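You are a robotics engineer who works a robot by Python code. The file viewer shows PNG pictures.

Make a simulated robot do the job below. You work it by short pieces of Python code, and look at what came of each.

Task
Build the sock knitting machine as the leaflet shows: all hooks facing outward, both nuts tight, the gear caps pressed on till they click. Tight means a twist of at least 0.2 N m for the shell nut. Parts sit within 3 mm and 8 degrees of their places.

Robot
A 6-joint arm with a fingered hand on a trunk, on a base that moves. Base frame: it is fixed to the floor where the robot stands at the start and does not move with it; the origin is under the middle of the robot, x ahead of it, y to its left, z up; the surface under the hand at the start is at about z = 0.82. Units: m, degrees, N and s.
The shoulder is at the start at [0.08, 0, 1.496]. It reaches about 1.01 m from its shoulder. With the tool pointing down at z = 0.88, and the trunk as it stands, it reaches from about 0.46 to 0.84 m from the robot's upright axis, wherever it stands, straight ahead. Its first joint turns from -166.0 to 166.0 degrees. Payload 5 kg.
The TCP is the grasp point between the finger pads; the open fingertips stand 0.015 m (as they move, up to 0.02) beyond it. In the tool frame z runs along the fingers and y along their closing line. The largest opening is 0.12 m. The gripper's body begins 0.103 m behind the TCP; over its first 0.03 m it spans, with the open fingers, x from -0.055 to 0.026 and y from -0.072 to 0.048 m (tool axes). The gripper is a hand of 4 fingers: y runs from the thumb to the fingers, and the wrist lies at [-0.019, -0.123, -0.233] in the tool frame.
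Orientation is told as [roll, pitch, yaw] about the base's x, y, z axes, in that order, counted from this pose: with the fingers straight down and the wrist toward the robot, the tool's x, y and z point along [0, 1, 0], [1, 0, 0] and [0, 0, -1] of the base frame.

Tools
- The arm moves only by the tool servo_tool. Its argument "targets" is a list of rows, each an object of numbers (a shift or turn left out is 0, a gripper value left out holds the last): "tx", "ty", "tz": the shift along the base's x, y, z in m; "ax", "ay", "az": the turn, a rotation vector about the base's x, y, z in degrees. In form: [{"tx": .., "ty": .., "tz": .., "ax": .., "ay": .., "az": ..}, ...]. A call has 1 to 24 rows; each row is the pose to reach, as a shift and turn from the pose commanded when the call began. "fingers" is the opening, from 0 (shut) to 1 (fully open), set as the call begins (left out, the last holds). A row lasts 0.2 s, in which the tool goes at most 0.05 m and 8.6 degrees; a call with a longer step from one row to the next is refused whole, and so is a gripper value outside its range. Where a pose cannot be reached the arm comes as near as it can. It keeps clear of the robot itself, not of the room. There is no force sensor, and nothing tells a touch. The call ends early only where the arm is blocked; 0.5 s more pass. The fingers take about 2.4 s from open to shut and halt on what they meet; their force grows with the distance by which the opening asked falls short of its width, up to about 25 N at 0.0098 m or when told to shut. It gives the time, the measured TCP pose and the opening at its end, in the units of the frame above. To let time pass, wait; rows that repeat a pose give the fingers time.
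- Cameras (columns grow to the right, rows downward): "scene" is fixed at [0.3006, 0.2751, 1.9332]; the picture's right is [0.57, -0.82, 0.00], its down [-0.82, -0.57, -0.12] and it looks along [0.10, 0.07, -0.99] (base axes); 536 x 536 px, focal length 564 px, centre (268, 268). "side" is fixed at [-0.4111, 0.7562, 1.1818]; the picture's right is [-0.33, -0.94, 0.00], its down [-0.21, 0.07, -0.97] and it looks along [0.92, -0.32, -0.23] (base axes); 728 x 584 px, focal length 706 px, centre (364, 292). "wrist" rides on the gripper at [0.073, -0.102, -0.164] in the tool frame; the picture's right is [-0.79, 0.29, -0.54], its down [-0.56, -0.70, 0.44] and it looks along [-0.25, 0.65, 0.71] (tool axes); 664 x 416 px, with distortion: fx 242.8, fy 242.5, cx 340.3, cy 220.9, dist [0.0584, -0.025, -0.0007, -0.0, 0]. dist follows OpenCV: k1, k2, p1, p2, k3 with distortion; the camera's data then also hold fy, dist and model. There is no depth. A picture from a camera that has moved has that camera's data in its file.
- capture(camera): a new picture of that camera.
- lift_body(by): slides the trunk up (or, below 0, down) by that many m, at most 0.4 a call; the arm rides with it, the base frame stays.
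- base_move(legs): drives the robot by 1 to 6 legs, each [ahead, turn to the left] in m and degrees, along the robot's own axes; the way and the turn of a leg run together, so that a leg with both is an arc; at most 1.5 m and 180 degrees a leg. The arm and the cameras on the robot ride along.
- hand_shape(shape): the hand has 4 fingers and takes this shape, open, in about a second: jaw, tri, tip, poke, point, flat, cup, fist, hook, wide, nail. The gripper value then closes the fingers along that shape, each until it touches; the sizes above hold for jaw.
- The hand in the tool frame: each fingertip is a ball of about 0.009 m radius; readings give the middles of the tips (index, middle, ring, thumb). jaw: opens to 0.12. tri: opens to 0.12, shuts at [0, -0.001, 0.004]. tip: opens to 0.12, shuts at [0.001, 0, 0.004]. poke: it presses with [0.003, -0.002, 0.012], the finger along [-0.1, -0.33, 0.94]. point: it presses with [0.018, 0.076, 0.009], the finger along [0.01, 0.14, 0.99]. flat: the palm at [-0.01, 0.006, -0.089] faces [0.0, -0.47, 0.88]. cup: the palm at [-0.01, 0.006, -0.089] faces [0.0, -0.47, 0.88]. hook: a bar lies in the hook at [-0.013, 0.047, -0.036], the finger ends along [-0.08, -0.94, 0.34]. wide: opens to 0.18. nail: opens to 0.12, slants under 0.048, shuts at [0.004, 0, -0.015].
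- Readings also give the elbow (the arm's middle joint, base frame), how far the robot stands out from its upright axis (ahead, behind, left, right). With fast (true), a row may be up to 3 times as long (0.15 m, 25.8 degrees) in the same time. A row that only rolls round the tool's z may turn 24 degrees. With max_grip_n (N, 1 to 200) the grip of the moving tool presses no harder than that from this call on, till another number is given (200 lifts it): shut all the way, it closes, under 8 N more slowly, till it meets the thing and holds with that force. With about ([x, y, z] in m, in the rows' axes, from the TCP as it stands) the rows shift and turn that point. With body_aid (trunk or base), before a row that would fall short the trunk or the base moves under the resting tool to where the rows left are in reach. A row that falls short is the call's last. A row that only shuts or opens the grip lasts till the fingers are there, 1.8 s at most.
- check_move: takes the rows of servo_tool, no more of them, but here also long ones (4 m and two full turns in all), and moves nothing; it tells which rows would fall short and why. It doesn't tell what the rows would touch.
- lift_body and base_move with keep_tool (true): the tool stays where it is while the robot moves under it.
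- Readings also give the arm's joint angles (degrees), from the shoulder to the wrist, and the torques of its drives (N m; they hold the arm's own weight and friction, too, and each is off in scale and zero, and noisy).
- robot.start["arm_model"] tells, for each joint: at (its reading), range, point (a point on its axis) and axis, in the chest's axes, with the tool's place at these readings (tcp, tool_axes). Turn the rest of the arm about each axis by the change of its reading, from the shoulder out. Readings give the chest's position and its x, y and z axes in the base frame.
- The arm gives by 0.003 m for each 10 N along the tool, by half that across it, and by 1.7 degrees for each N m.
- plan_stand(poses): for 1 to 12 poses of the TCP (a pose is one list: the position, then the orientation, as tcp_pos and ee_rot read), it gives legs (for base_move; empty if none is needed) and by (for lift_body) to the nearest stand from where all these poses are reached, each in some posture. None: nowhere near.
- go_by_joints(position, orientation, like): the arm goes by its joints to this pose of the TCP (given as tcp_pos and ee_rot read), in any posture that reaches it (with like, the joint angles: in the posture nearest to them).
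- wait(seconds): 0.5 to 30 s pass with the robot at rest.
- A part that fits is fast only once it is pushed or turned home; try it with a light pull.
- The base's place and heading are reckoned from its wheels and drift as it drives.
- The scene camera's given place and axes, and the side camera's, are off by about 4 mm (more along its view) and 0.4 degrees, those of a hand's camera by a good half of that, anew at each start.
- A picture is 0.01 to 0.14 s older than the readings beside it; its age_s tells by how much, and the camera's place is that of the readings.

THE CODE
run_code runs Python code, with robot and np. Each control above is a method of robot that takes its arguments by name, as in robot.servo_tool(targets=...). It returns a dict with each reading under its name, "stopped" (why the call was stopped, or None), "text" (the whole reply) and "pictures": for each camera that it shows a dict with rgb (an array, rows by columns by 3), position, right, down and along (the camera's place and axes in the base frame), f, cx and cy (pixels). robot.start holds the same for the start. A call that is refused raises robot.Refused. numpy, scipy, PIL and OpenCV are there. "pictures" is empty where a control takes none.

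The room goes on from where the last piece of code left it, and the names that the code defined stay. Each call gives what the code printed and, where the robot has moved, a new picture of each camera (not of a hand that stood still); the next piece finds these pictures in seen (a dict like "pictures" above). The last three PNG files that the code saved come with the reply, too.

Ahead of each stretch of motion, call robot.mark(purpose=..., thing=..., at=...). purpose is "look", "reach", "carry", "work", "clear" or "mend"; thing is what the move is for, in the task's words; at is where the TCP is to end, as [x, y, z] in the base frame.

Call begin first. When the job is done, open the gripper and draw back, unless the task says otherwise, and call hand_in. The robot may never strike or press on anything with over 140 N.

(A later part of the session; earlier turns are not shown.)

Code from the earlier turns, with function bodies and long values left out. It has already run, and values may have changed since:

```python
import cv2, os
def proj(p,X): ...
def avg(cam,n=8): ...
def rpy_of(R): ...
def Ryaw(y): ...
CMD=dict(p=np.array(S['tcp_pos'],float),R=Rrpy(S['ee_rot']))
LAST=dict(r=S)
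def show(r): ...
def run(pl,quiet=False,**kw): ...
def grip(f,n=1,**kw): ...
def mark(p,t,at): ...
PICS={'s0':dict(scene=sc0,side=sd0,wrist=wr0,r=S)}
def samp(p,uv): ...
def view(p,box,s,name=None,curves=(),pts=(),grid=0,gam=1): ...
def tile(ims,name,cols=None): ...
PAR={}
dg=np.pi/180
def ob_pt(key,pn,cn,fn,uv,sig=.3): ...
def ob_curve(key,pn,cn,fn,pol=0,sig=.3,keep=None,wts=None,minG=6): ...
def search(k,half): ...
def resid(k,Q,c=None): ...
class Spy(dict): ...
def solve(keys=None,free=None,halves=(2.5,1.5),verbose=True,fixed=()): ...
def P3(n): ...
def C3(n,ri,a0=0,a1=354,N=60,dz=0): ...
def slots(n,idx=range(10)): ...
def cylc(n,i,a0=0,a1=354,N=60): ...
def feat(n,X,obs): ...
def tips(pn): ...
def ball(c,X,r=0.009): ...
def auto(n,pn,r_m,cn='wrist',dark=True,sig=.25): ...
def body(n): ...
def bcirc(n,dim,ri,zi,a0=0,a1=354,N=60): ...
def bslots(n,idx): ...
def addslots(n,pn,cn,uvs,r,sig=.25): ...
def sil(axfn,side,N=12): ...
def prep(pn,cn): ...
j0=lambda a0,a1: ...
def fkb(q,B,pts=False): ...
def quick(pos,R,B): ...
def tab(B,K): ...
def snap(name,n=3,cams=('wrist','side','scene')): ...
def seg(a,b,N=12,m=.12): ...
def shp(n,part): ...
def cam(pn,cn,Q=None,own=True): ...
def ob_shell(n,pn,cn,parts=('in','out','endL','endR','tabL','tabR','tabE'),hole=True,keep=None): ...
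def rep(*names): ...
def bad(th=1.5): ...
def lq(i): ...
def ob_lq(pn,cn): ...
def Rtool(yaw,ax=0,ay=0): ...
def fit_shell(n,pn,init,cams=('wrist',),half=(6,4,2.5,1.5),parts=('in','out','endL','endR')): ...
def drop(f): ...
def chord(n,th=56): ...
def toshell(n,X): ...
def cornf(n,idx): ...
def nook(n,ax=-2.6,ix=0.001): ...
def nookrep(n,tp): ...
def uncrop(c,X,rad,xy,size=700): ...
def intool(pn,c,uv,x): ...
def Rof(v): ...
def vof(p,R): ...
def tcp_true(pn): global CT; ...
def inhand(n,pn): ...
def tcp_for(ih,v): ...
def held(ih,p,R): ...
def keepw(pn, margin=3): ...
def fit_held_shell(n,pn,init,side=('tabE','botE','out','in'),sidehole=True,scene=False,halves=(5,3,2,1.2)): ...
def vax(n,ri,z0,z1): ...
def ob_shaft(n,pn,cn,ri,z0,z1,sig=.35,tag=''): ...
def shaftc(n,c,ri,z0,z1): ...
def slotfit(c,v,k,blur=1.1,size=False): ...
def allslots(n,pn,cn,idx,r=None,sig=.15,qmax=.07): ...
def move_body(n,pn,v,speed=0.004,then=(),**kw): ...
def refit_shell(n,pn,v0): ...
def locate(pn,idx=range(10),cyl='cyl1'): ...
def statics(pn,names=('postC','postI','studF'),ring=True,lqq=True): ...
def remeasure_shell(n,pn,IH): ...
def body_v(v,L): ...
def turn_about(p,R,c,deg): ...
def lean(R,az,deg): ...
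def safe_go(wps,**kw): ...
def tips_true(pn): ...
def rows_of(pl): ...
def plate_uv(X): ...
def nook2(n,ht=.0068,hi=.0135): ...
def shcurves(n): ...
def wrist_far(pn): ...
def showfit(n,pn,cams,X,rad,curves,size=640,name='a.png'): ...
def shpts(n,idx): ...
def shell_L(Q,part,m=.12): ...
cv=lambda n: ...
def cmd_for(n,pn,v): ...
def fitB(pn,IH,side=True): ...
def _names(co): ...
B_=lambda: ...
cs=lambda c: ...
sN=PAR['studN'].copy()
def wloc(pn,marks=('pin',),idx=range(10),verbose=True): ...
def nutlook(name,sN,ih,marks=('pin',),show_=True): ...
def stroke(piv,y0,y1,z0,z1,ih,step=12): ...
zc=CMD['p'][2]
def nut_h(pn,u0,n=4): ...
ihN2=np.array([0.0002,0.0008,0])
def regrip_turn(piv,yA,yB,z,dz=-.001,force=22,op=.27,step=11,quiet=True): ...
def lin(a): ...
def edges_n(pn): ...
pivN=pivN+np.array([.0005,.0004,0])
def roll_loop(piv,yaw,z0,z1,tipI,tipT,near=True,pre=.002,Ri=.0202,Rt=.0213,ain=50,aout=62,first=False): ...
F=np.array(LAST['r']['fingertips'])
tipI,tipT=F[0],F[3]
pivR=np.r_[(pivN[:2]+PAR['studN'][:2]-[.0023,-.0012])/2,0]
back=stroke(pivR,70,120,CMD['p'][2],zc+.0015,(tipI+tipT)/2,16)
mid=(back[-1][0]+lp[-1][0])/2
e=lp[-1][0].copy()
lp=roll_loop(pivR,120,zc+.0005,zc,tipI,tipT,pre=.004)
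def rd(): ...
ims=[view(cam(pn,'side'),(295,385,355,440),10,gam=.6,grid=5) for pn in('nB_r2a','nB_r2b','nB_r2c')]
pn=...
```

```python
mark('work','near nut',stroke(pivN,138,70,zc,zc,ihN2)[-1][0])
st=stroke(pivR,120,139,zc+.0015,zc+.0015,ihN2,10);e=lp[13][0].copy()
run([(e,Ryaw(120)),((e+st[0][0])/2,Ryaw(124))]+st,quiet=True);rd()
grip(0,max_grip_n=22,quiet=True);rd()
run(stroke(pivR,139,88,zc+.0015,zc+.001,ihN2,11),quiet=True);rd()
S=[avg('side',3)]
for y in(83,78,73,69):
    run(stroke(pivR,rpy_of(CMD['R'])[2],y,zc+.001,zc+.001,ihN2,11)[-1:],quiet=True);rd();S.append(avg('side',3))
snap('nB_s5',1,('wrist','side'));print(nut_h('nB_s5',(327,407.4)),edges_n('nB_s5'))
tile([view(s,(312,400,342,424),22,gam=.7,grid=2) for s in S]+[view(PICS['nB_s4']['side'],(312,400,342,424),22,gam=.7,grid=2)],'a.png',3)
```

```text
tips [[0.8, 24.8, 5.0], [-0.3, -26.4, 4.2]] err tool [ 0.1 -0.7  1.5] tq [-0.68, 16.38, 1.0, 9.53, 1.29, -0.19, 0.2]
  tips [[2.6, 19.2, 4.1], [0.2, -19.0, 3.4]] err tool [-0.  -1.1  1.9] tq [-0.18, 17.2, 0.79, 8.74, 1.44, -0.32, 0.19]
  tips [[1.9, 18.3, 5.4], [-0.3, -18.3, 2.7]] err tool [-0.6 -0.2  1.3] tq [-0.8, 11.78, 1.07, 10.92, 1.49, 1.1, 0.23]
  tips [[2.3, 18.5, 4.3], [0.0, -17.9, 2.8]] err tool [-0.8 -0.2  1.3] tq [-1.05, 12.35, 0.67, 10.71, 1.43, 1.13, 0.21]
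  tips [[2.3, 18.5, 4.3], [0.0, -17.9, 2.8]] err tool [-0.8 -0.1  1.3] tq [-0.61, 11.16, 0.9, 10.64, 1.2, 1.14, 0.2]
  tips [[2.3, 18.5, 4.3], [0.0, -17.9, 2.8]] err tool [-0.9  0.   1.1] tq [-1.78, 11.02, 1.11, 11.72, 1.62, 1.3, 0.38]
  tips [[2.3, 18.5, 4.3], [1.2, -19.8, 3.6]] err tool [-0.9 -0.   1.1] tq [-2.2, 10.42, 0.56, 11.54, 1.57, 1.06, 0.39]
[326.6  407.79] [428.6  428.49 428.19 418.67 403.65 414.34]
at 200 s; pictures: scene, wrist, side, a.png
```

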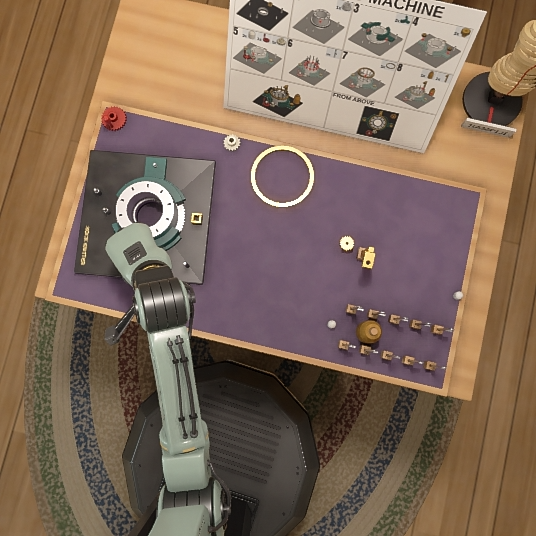

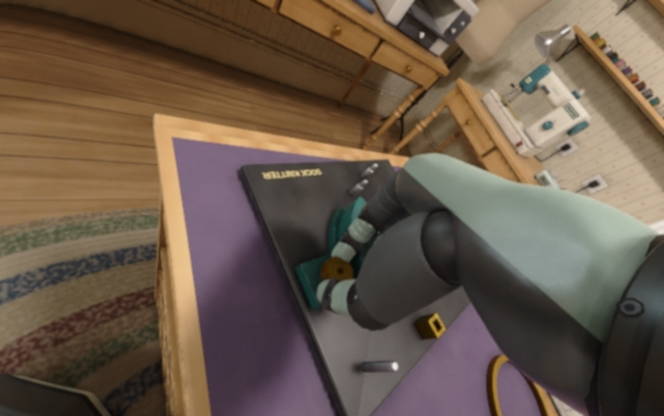

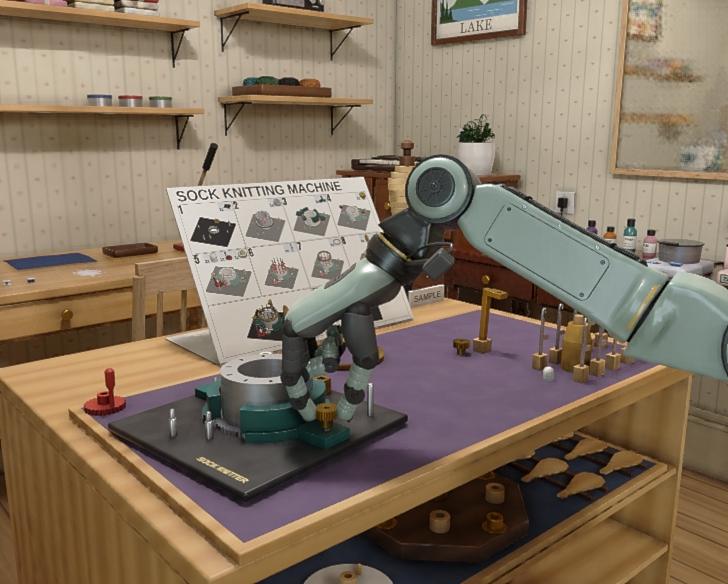

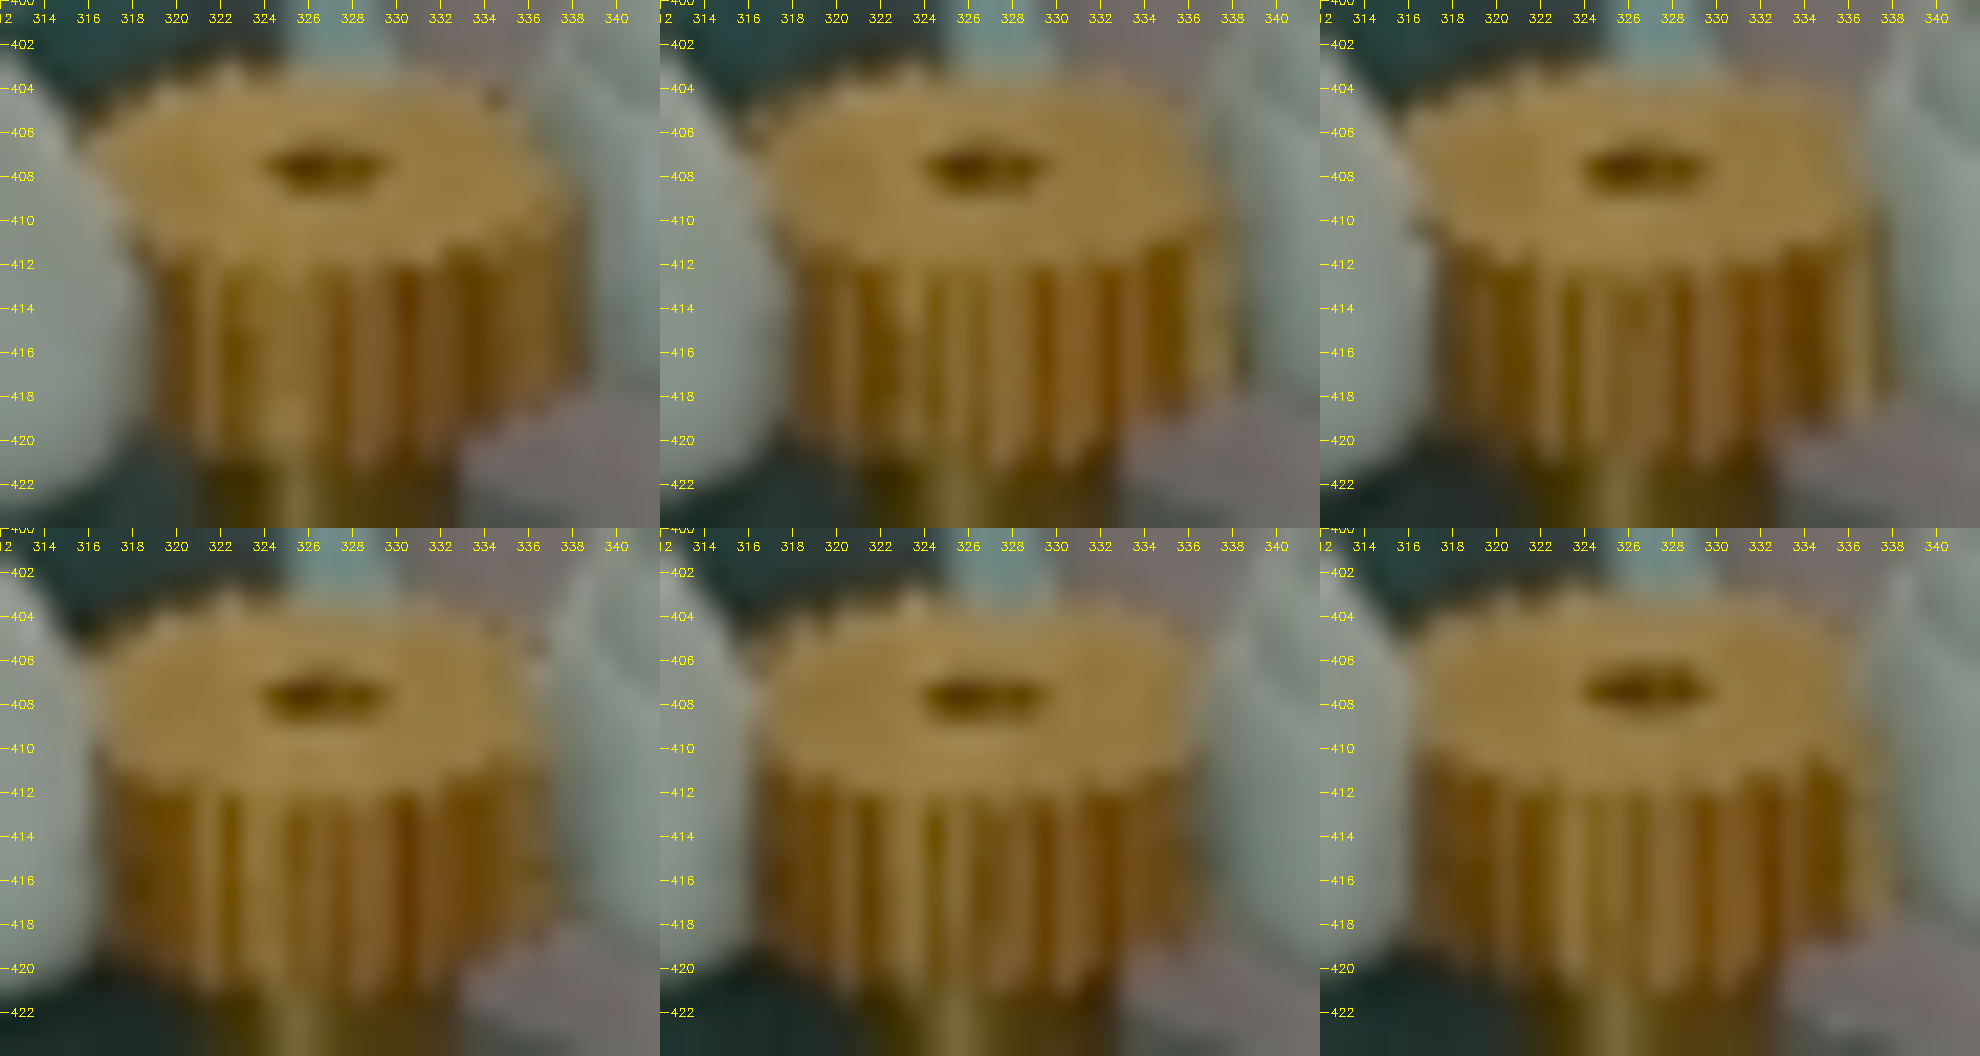

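```python
mark('work','near nut',[*pivR[:2],zc])
grip(.26,quiet=True)
r=robot.lift_body(by=.09,keep_tool=True);LAST['r']=r;show(r)
print(robot.check_move(targets=rows_of(stroke(pivR,69,166,zc,zc,ihN2,20)))['text'])
def nut_z(pn,sxy,u0):
    u=nut_h(pn,u0);c=cam(pn,'side');zs=np.linspace(.87,.89,201);v=proj(c,np.c_[np.tile(sxy[:2],(201,1)),zs])[:,1];return u,float(np.interp(-u[1],-v,zs))
def ratchet(piv,yA,yB,z,force=18,op=.26,ih=ihN2,pitch=.001,verbose=True):
    y0=rpy_of(CMD['R'])[2];z0=CMD['p'][2]
    hold=lambda:[(CMD['p'].copy(),CMD['R'].copy())]
    run(([] if LAST['r']['grip_width']>.025 else hold())+stroke(piv,y0,yA,z0,z,ih,17),quiet=True,fingers=op)
    r=run(hold()+stroke(piv,yA,yB,z,z-pitch*abs(yA-yB)/360,ih,15),quiet=True,fingers=0,max_grip_n=force)
    if verbose: print('t %.1f'%r['time_s'],end='');rd()
ratchet(pivR,166,74,zc+.0012)
snap('nB_s6',1,('wrist','side'));print(nut_z('nB_s6',sN,(326.7,408)),edges_n('nB_s6'))
ratchet(pivR,166,74,zc+.001)
snap('nB_s7',1,('wrist','side'));print(nut_z('nB_s7',sN,(326.7,408.2)),edges_n('nB_s7'))
tile([view(cam(pn,'side'),(308,395,346,435),13,gam=.6,grid=5) for pn in('nB_s5','nB_s6','nB_s7')],'a.png')
```

```text
t 203.9 tcp [0.2747, 0.5538, 0.8805] [0.2, -0.1, 69.0] err mm [ 0.5  0.8 -0.9] deg [0.17 0.15 0.  ] w 0.0304 stop None
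   q [-23.9, -6.4, 0.0, 106.5, 17.8, -67.4, -29.7] tq [-0.71, 9.49, 0.81, 11.56, 0.75, 0.87, 0.2] chest [-0.0793, 0.1861, 1.5016]
every row is in reach
fingertips at the last pose, as now bent (base frame): [[0.25, 0.559, 0.875], [0.283, 0.565, 0.935], [0.291, 0.585, 0.946], [0.299, 0.548, 0.877]]
t 208.4  tips [[1.8, 16.4, 5.3], [-0.6, -19.9, 3.2]] err tool [-1.4  1.9  0.2] tq [-1.03, 8.56, 0.78, 10.91, 1.29, 0.3, 0.38]
(array([326.7 , 407.95]), 0.8817226329619383) [428.42 428.66 428.4  418.7  403.85 416.51]
t 214.0  tips [[2.4, 17.9, 4.9], [-1.2, -19.8, 3.0]] err tool [-0.5  1.5  0.3] tq [-0.59, 9.49, 1.12, 10.98, 1.17, 0.47, 0.16]
(array([326.88, 408.05]), 0.8816064144948906) [428.4  428.6  428.57 418.99 404.13 417.59]
at 214 s; pictures: scene, wrist, side, a.png
```

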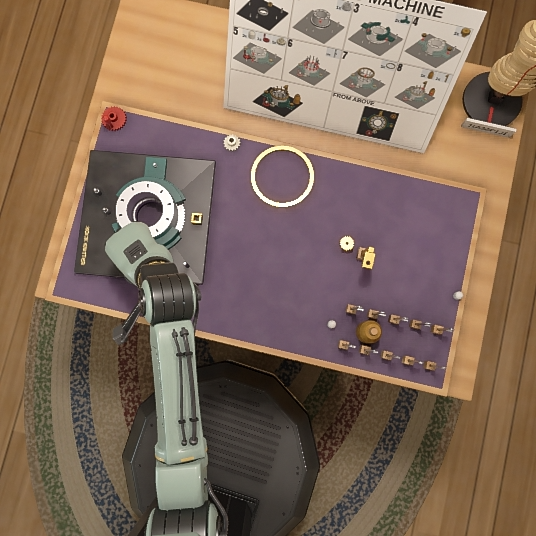

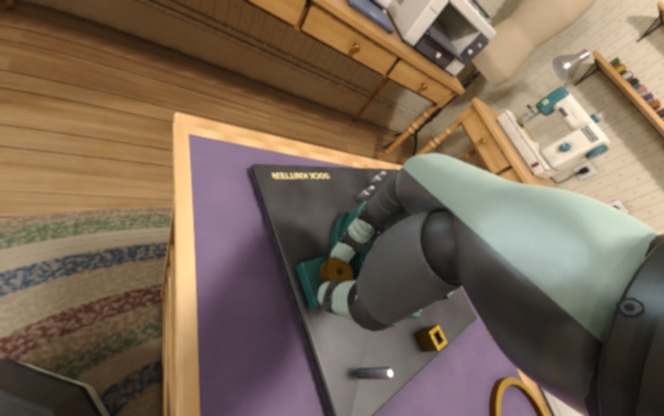

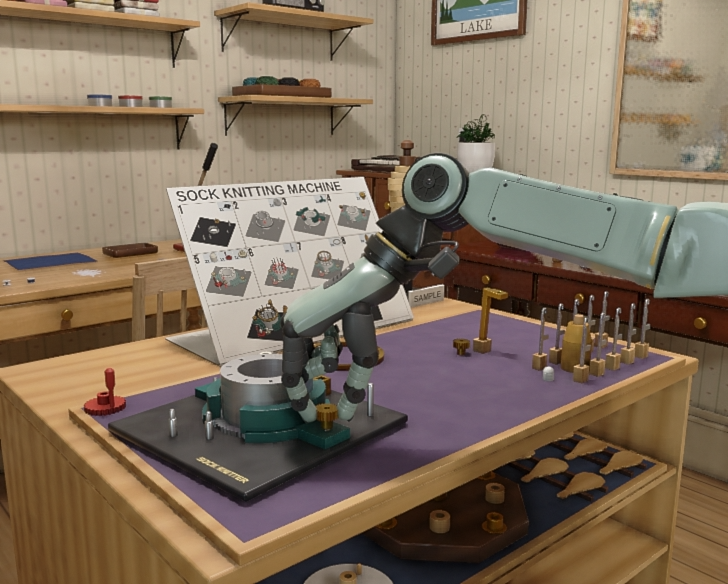

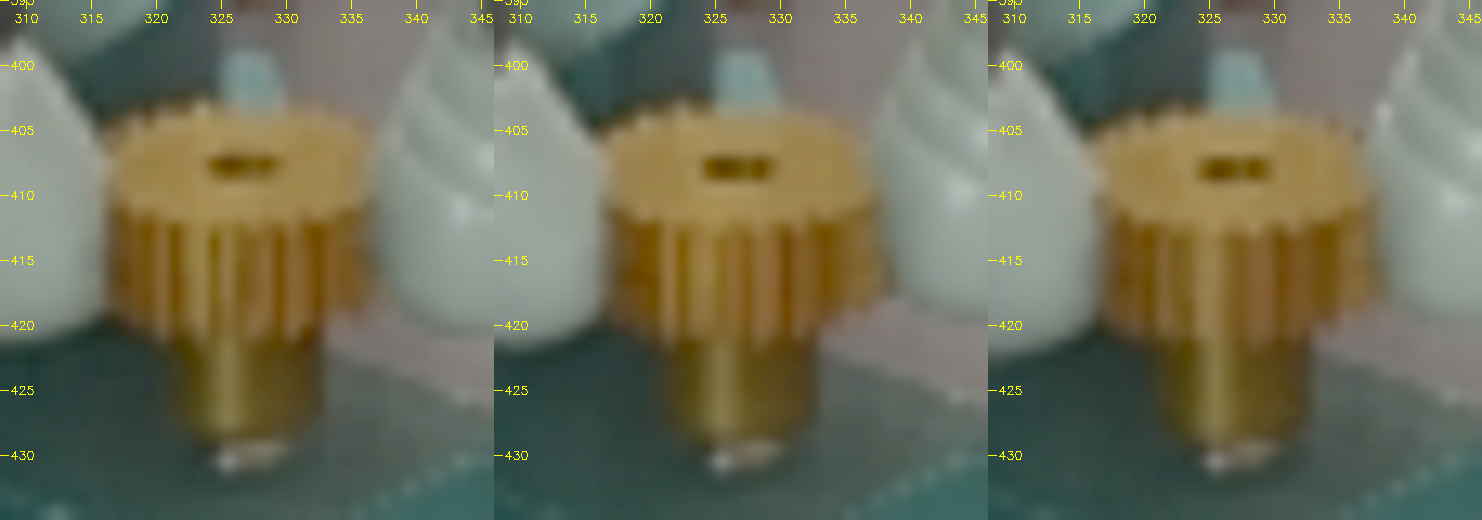

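```python
pivR=pivR+[.0003,.0005,0];zn=zc+.001
for k in range(7):
    zn-=.00026;ratchet(pivR,166,75,zn)
snap('nB_s14',1,('wrist','side'));print(nut_z('nB_s14',sN,(326.7,409.7)))
tile([view(cam(pn,'side'),(300,390,350,440),13,gam=.6,grid=5) for pn in('nB_s7','nB_s14')],'a.png')
```

```text
t 219.3  tips [[0.8, 19.0, 5.1], [-0.8, -20.4, 2.6]] err tool [-2.9  1.1  0.7] tq [-1.44, 7.7, 0.91, 11.21, 1.85, 0.2, 0.49]
t 224.9  tips [[1.5, 18.0, 4.7], [-0.3, -19.2, 2.3]] err tool [-0.9 -0.3 -0.6] tq [-0.64, 9.72, 0.47, 10.93, 1.02, 0.44, 0.23]
t 230.2  tips [[1.0, 18.5, 4.6], [-2.9, -20.2, 3.8]] err tool [-1.3  2.1 -0.4] tq [-1.99, 10.26, 0.83, 11.93, 1.68, 0.97, 0.33]
t 235.4  tips [[1.5, 17.3, 4.5], [-1.8, -19.2, 3.0]] err tool [-1.8  0.7  1.1] tq [-1.37, 8.23, 0.65, 10.17, 0.93, 0.47, 0.15]
t 240.8  tips [[2.4, 18.2, 4.9], [-1.2, -20.4, 2.9]] err tool [-1.3  0.3  0.7] tq [-1.92, 8.28, 0.85, 10.52, 1.71, 0.22, 0.33]
t 245.9  tips [[1.3, 17.4, 4.2], [-2.2, -20.4, 2.8]] err tool [-1.8  0.7  1.4] tq [-2.25, 9.24, 0.75, 11.57, 1.65, 0.67, 0.34]
t 251.2  tips [[2.7, 18.1, 4.8], [-0.5, -19.9, 2.9]] err tool [-2.4  1.4  1.3] tq [-2.17, 9.0, 1.18, 11.07, 1.6, 0.72, 0.43]
(array([326.87, 409.69]), 0.8796993076908222)
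at 251 s; pictures: scene, wrist, side, a.png
```

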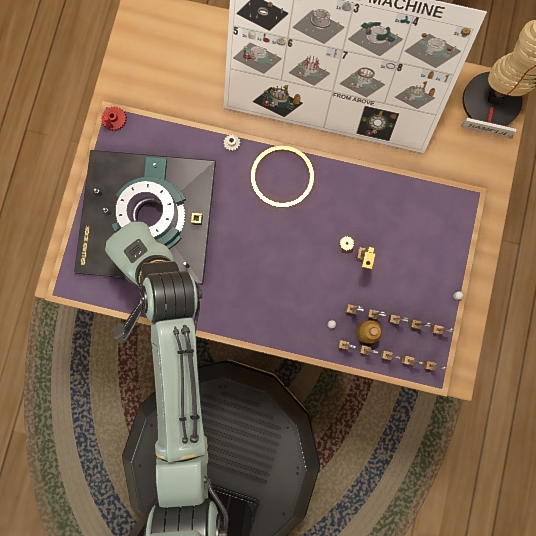

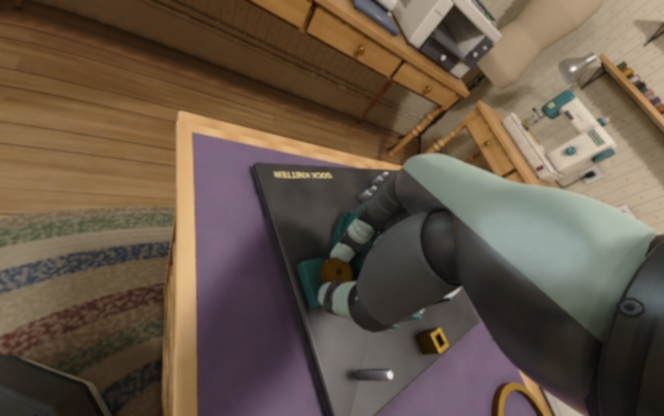

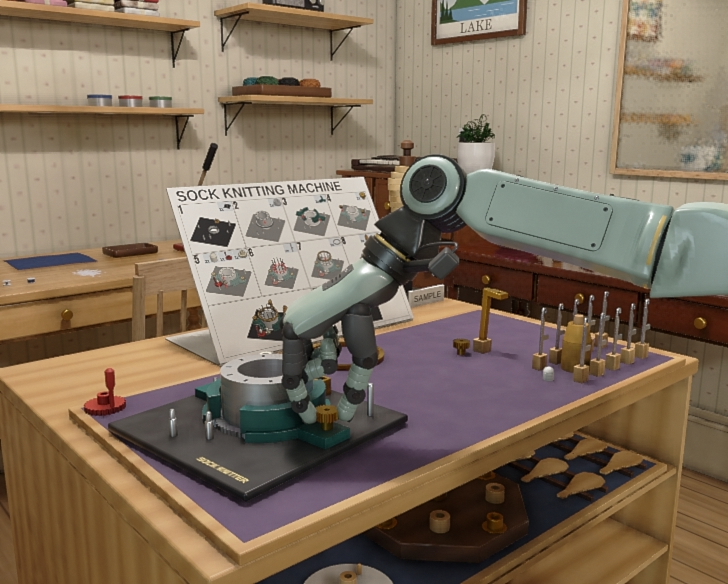

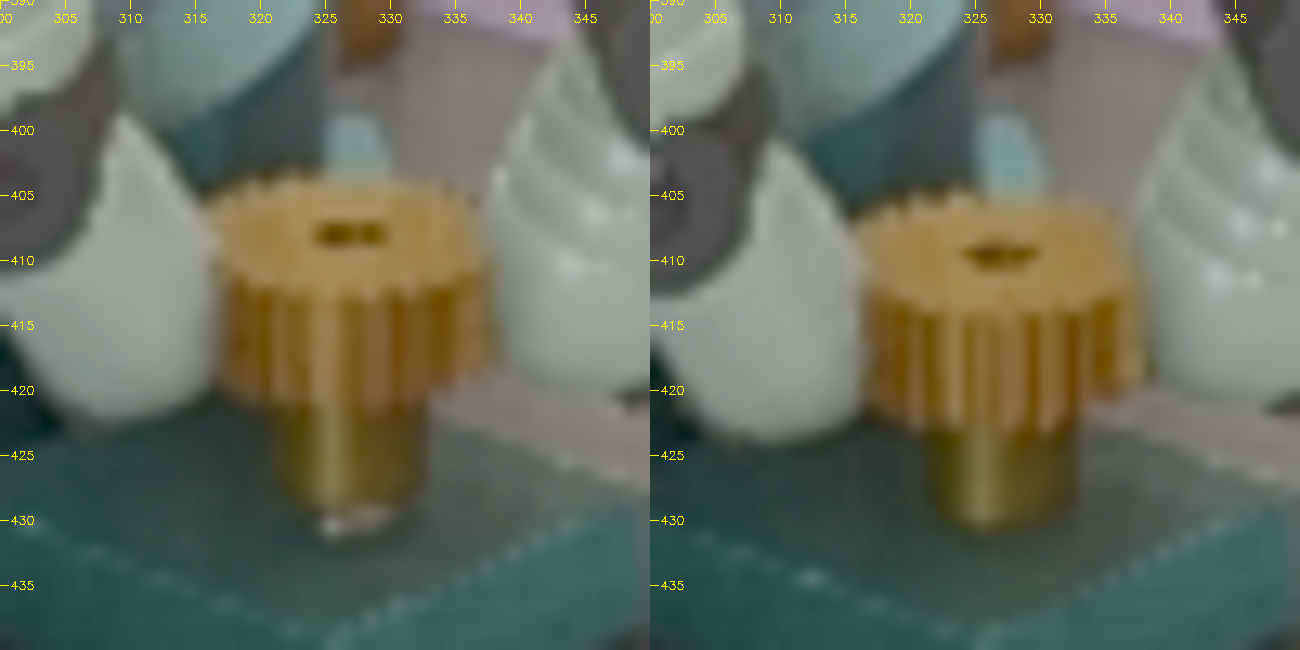

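```python
A=PICS['nB_s7']['side']['rgb'].astype(float);Bq=PICS['nB_s14']['side']['rgb'].astype(float);C=PICS['shB_rel']['side']['rgb'].astype(float)
def dimg(a,b): return dict(PICS['nB_s7']['side'],rgb=np.clip(128+3*(b-a),0,255).astype(np.uint8))
tile([view(dimg(A,Bq),(160,340,420,500),3.6),view(dimg(C,Bq),(160,340,420,500),3.6),view(cam('nB_s14','side'),(160,340,420,500),3.6,gam=.7,curves=cv('SN')[:7])],'a.png',2)
```

```text
at 251 s; pictures: a.png
```

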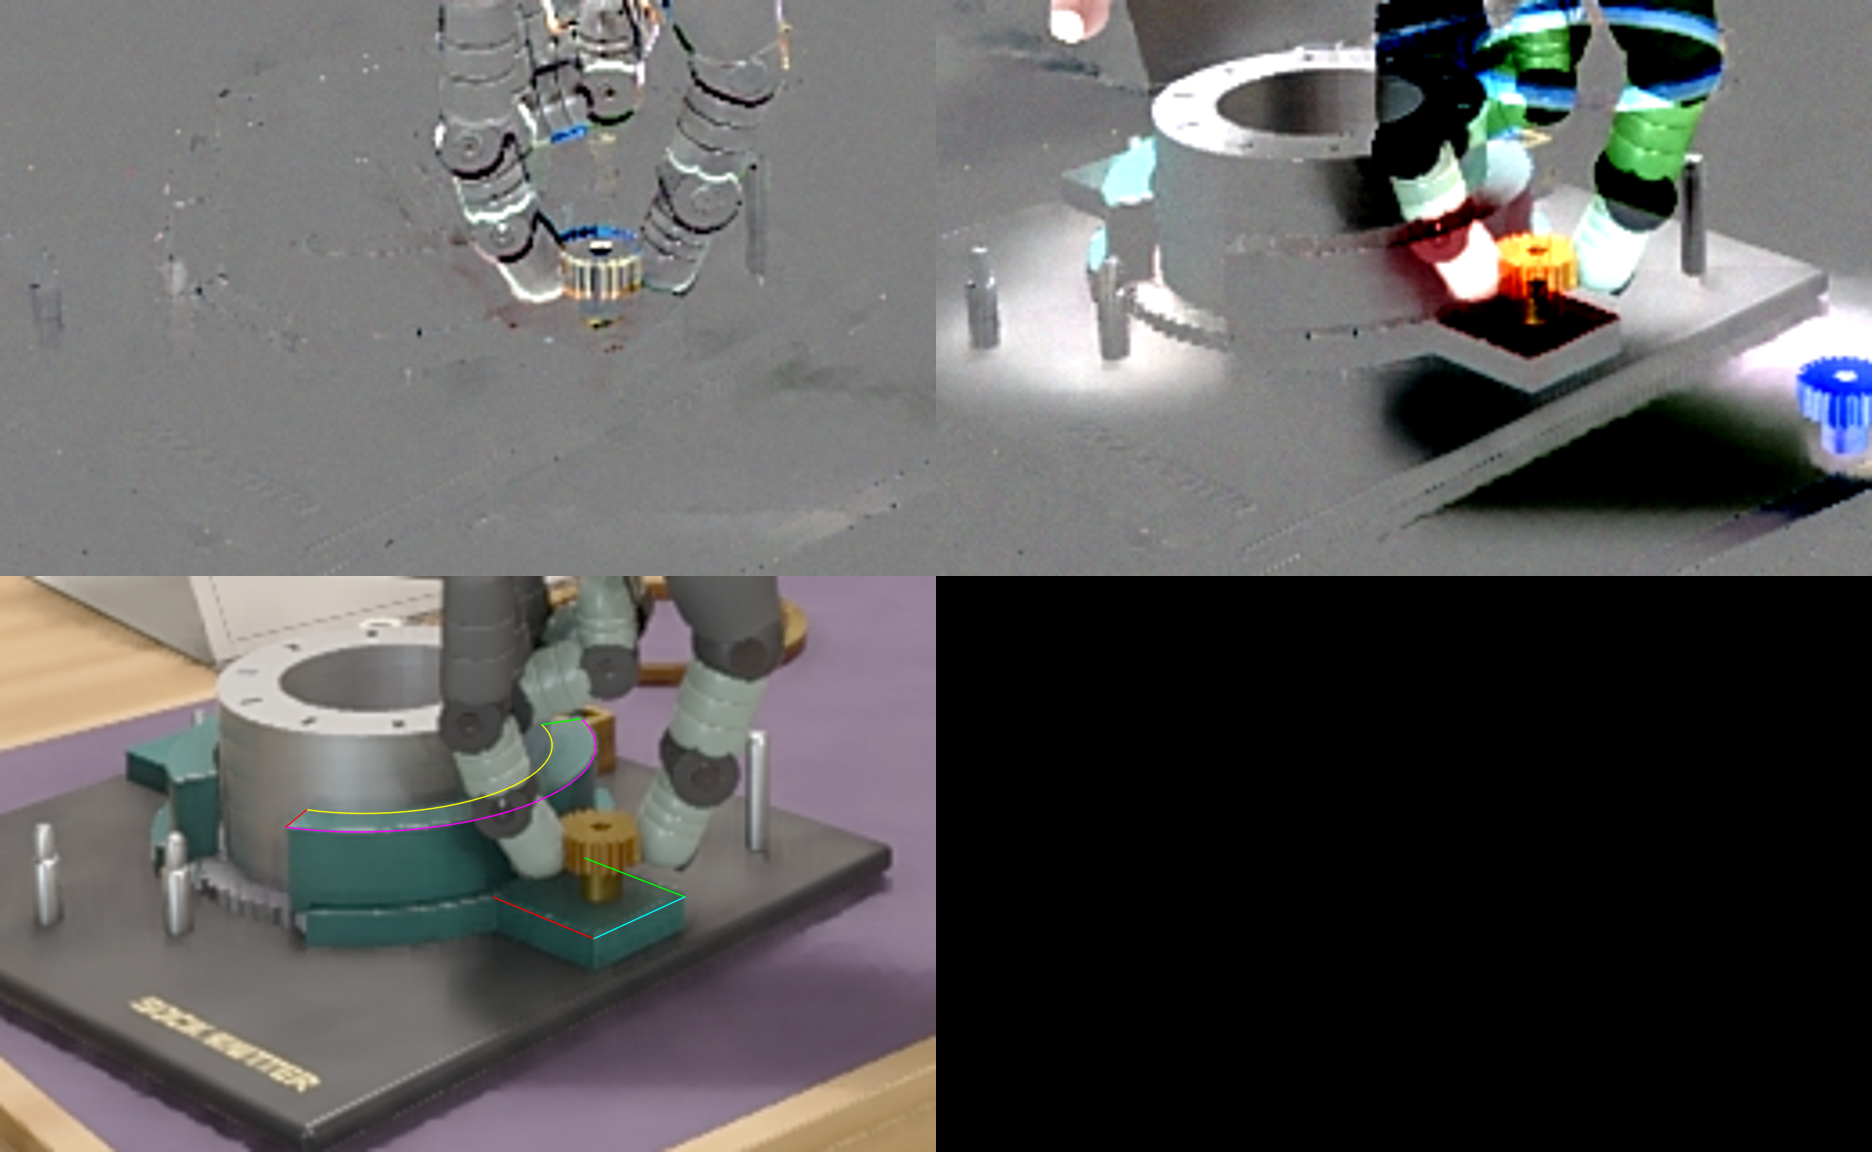

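```python
def rd(): 
    r=LAST['r'];print('  tips',np.round(np.array(r['fingertips'])[[0,3]]*1e3,1).tolist(),'err tool',np.round((np.array(r['tcp_pos'])-CMD['p'])@CMD['R']*1e3,1),'yaw lag %.1f'%(r['ee_rot'][2]-rpy_of(CMD['R'])[2]),'tq',r['joint torques'])
def backedge(pn,c0=329,c1=334,r0=402,r1=410):
    a=PICS[pn]['side']['rgb'].astype(float)[r0:r1,c0:c1];v=(a[...,0]-a[...,2]).mean(1);f=(v-v[-2:].mean())/(v[0]-v[-2:].mean());return round(r0+f.sum(),2)
print(backedge('nB_s7'),backedge('nB_s14'))
v=409.69
for k in range(15,20):
    zn-=.00026;ratchet(pivR,166,75,zn,force=200)
    pn='nB_s%d'%k;PICS[pn]={'r':LAST['r']};u,z=nut_z(pn,sN,(326.8,v+.2));v=u[1];print(k,u,round(z,5),backedge(pn))
tile([view(PICS[pn]['side'],(308,398,346,438),13,gam=.6,grid=5) for pn in('nB_s17','nB_s18','nB_s19')],'a.png')
```

```text
404.27 405.49
t 256.6  tips [[7.0, 16.8, 4.6], [0.6, -19.7, 3.7]] err tool [-4.3  0.6  1.5] yaw lag -0.5 tq [-2.96, 7.07, 0.77, 10.21, 2.32, -0.17, 0.51]
15 [326.74 409.91] 0.87944 405.68
t 262.1  tips [[2.3, 18.0, 5.2], [4.1, -18.7, 3.1]] err tool [-2.6  0.3  0.5] yaw lag -0.1 tq [-2.13, 8.75, 1.15, 10.63, 1.67, 0.13, 0.37]
16 [326.87 410.03] 0.8793 406.06
t 267.4  tips [[2.2, 16.6, 4.5], [-2.5, -20.0, 3.1]] err tool [-1.1  1.1  1.1] yaw lag -0.1 tq [-1.03, 10.72, 0.84, 12.58, 1.3, 0.65, 0.27]
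17 [326.9  410.17] 0.87914 406.19
t 272.6  tips [[11.7, -3.5, -1.5], [6.9, -11.3, 0.9]] err tool [ 5.  -4.5  2. ] yaw lag 0.2 tq [0.63, 17.94, 0.87, 14.28, 0.69, 3.78, 0.05]
18 [324.18 409.34] 0.88011 411.5
t 278.2  tips [[5.7, -3.1, 1.4], [0.1, -16.3, 4.5]] err tool [13.  -3.2  1.8] yaw lag 0.3 tq [9.04, 21.63, 1.02, 14.94, -4.66, 6.15, -0.93]
19 [323.58 410.57] 0.87868 408.1
at 278 s; pictures: scene, wrist, side, a.png
```

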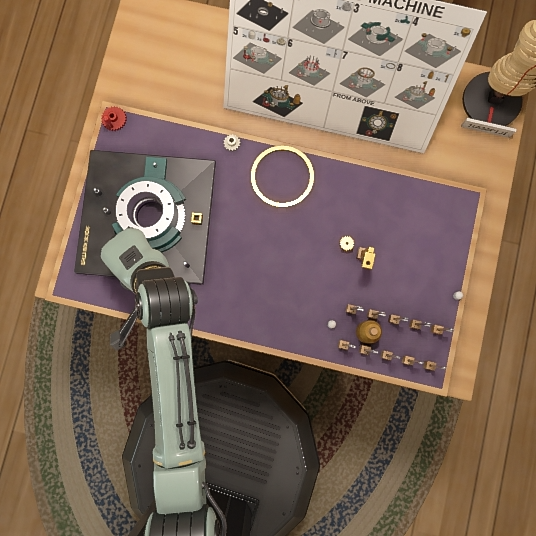

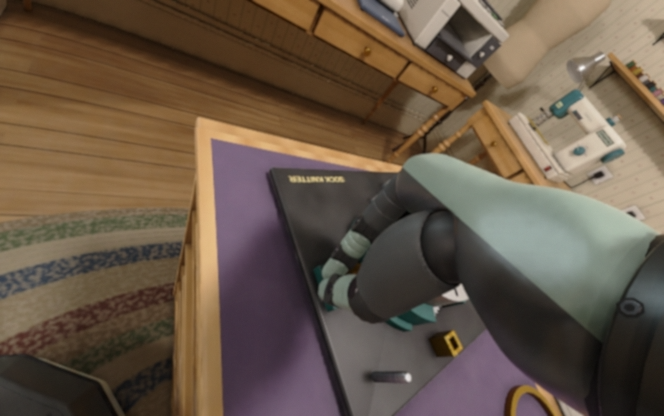

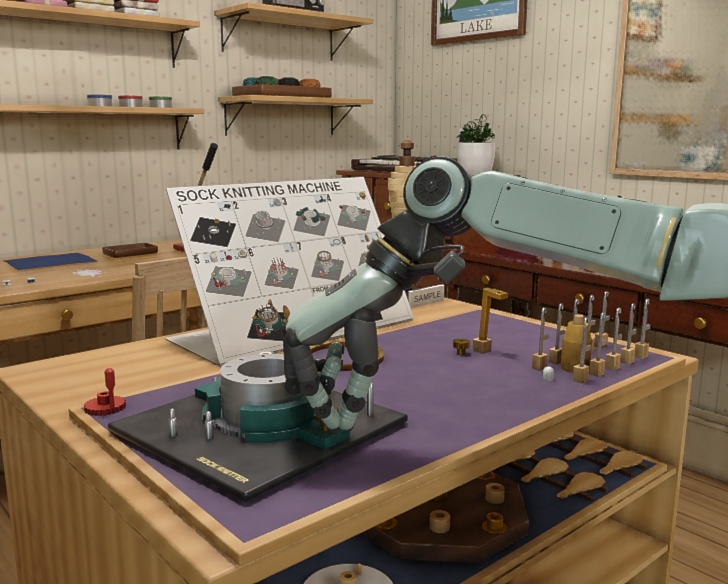

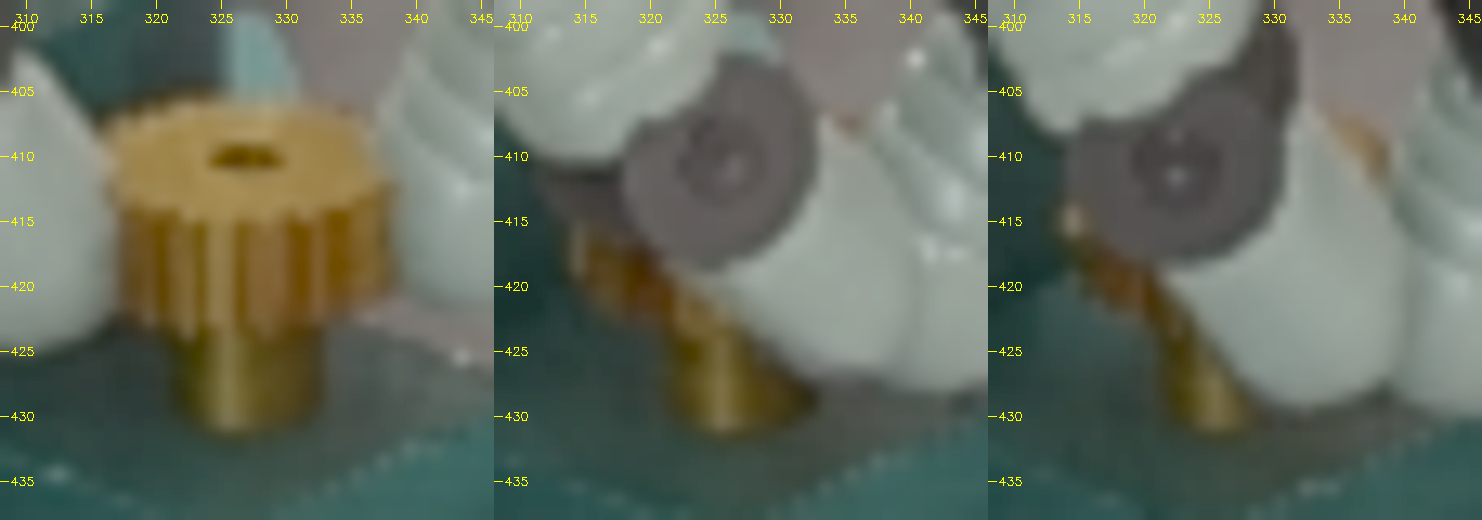

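```python
mark('mend','near nut',CMD['p'])
grip(.28);rd()
snap('nB_open',2);print(nut_z('nB_open',sN,(326.8,410.4)),backedge('nB_open'))
A=PICS['nB_s14']['side']['rgb'].astype(float);Bq=PICS['nB_open']['side']['rgb'].astype(float)
tile([view(dimg(A,Bq),(160,340,420,500),3.6),view(cam('nB_open','side'),(160,340,420,500),3.6,gam=.7),view(PICS['nB_s17']['side'],(300,398,365,438),14,gam=.6,grid=5),view(PICS['nB_open']['side'],(300,398,365,438),14,gam=.6,grid=5)],'a.png',2)
```

```text
t 280.5 tcp [0.2744, 0.5536, 0.8774] [0.4, -0.1, 74.9] err mm [-0.2  0.1 -0.6] deg [ 0.2   0.36 -0.1 ] w 0.0316 stop None
   q [-22.1, -5.2, 0.0, 104.7, 22.2, -69.5, -37.4] tq [-0.68, 9.14, 0.58, 11.5, 0.95, 0.87, 0.15] chest [-0.0786, 0.1869, 1.5004]
  tips [[0.8, 26.3, 5.5], [-0.3, -26.5, 4.4]] err tool [0.2 0.  0.6] yaw lag -0.1 tq [-0.68, 9.14, 0.58, 11.5, 0.95, 0.87, 0.15]
(array([326.73, 409.89]), 0.8794665886944378) 405.81
at 280 s; pictures: scene, wrist, side, a.png
```

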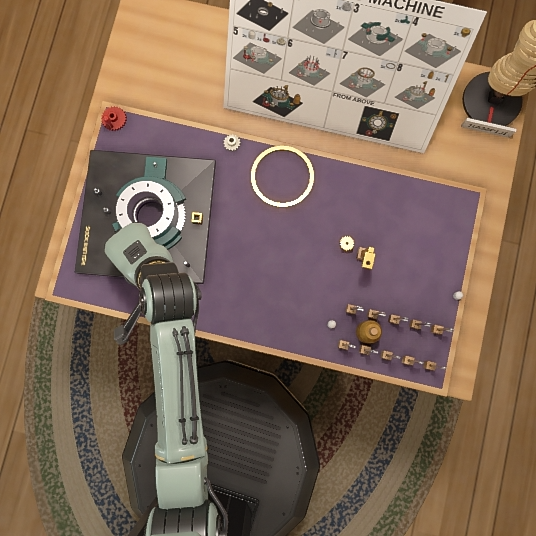

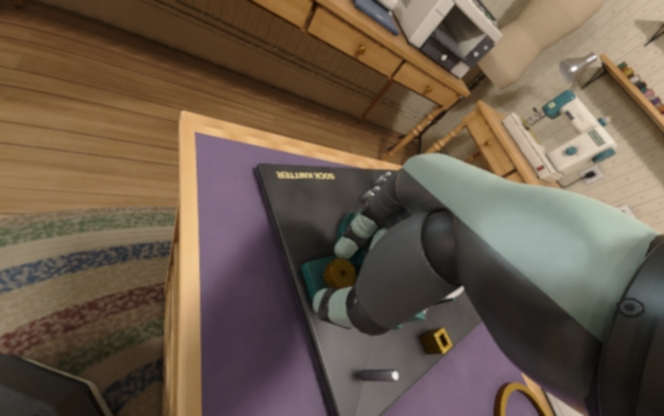

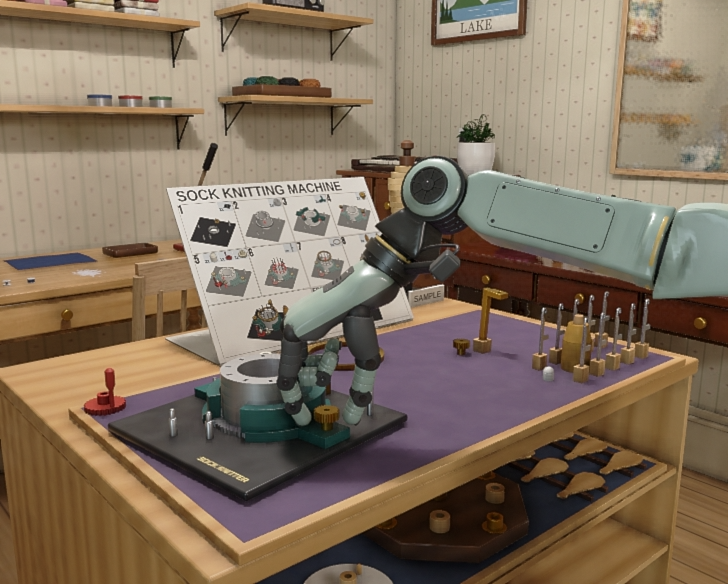

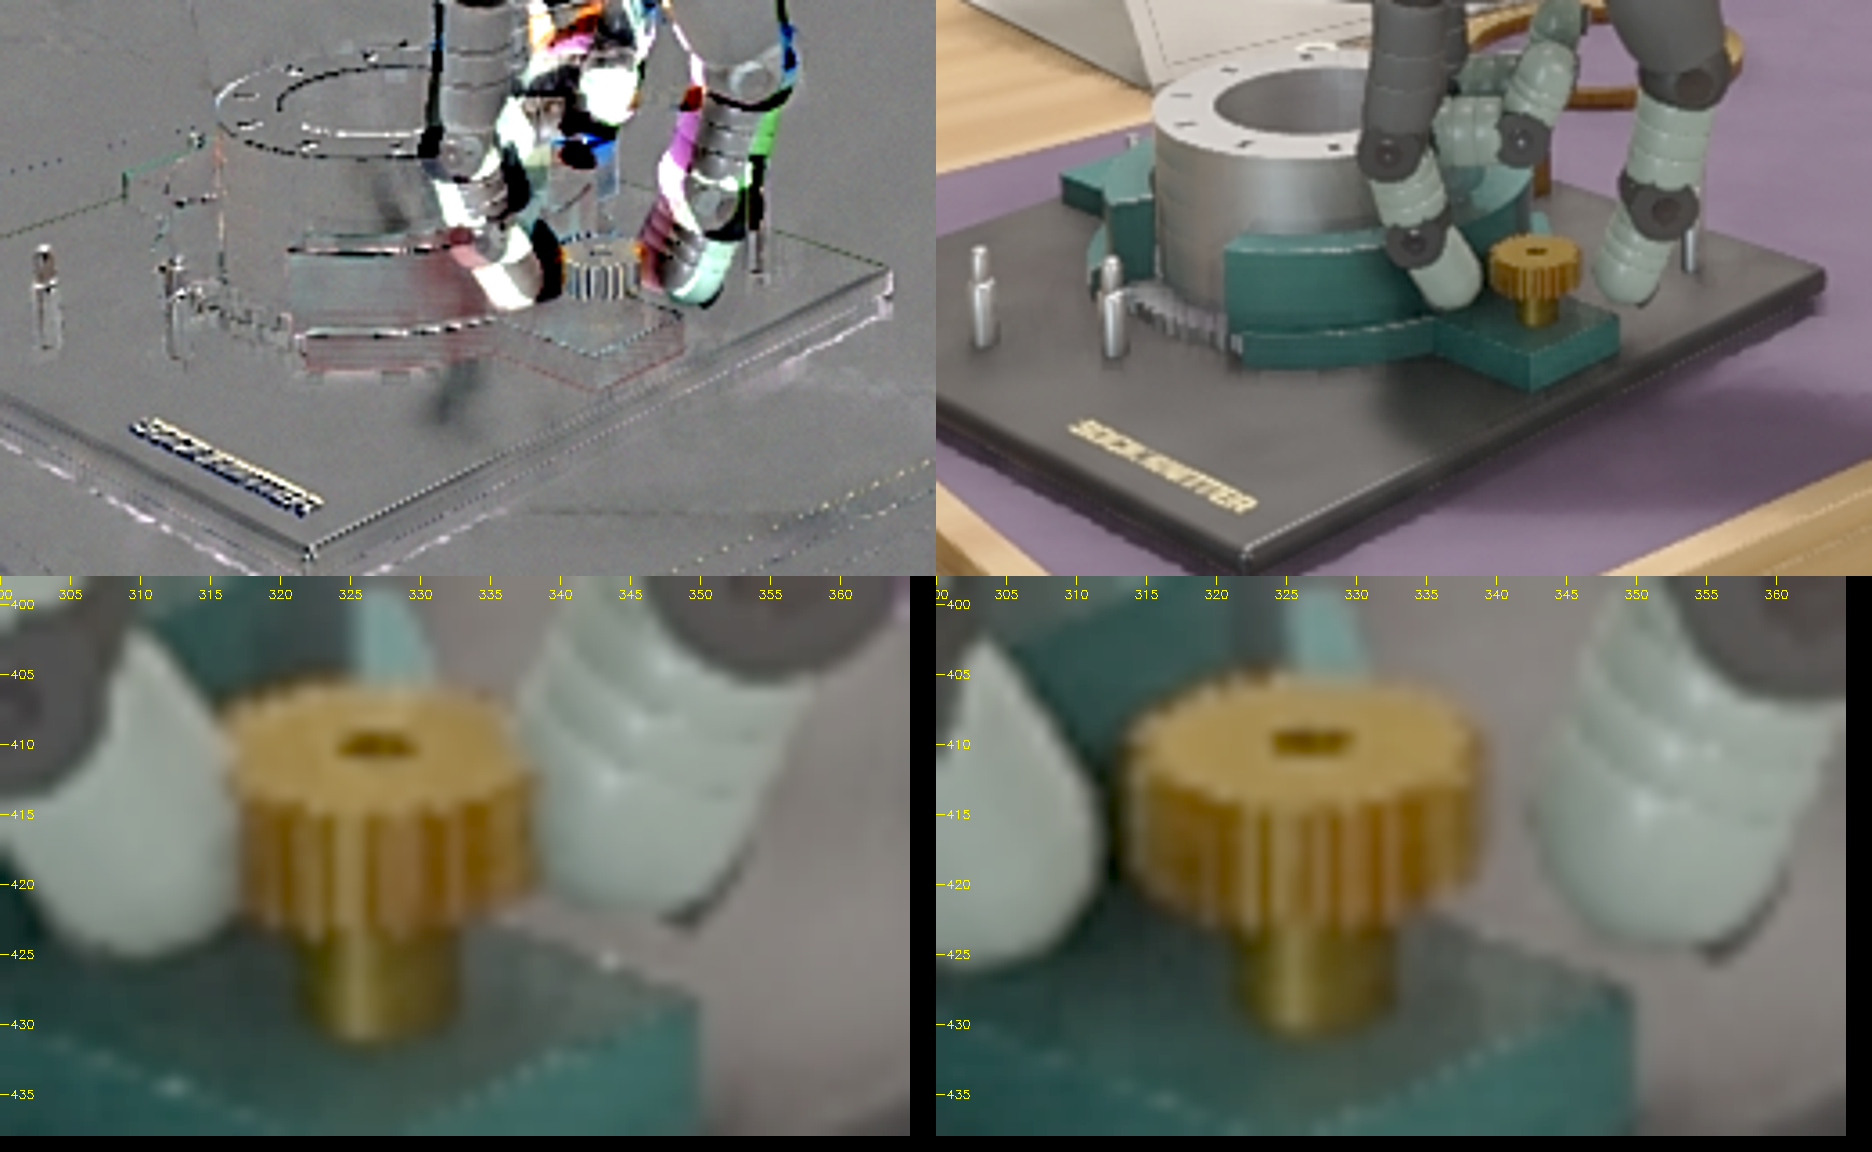

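```python
print(np.round(LAST['r']['fingertips'],4))
PICS['nB_open']['scene']=avg('scene',3)
from scipy import ndimage
def flow(a,b,u,h=6):
    x,y=int(round(u[0])),int(round(u[1]));A=a['rgb'].astype(np.float32).mean(2);Bq=b['rgb'].astype(np.float32).mean(2)
    A=cv2.GaussianBlur(A,(0,0),.8);Bq=cv2.GaussianBlur(Bq,(0,0),.8);yy,xx=np.mgrid[y-h:y+h+1,x-h:x+h+1].astype(float);t=A[y-h:y+h+1,x-h:x+h+1].ravel()
    from scipy.optimize import least_squares
    f=lambda q:ndimage.map_coordinates(Bq,[yy+q[1],xx+q[0]],order=3).ravel()*q[2]+q[3]-t
    s=least_squares(f,[0,0,1,0],diff_step=None,x_scale=[1,1,.1,10]);return s.x[:2],np.sqrt(np.mean(s.fun**2))/t.std()
def plate_shift(pa,pb,feat,cams=('scene','side'),pa_scene=None):
    J=[];rr=[];C=PAR['cyl2'][:3]
    for cn in cams:
        pa_=pa_scene if cn=='scene' and pa_scene else pa
        c=cam(pa_,cn)
        for nm,X in feat.items():
            u=proj(c,X);d,q=flow(PICS[pa_][cn],PICS[pb][cn],u,5);print(cn,nm,np.round(d,2),round(q,2))
            if q<.2:
                G=np.array([[1,0,0],[0,1,0],[-(X-C)[1],(X-C)[0],0]]);J.append(np.array([(proj(c,X+1e-4*g)-u)/1e-4 for g in G]).T);rr.append(d)
    J=np.vstack(J);rr=np.concatenate(rr);s=np.linalg.lstsq(J,rr,rcond=None)[0];print('shift mm',s[:2]*1e3,'deg',s[2]/dg,'res',np.round(rr-J@s,2));return s
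feat={k:PAR[k][:3] for k in('postC','postI','pin','studF','sock')}
s=plate_shift('nB_s14','nB_open',feat,pa_scene='nB_hov')
```

```text
[[ 0.0008  0.0263  0.0055]
 [-0.0107 -0.0028 -0.0557]
 [-0.033  -0.0081 -0.0658]
 [-0.0003 -0.0265  0.0044]]
scene postC [0. 0.] 0.38
scene postI [ 0.   -0.02] 0.49
scene pin [ 0.39 -0.48] 0.24
scene studF [ 0.04 -1.08] 0.44
scene sock [ 0.08 -0.54] 0.34
side postC [-0.01 -0.43] 0.09
side postI [ 0.11 -0.16] 0.11
side pin [ 0.02 -0.57] 0.95
side studF [-0.04 -0.  ] 0.14
side sock [ 0.   -1.23] 0.99
shift mm [ 0.6823 -0.0958] deg 0.02878330234418752 res [-0.07 -0.21  0.08  0.07 -0.01  0.17]
at 280 s; pictures: none, as the robot has not moved
```

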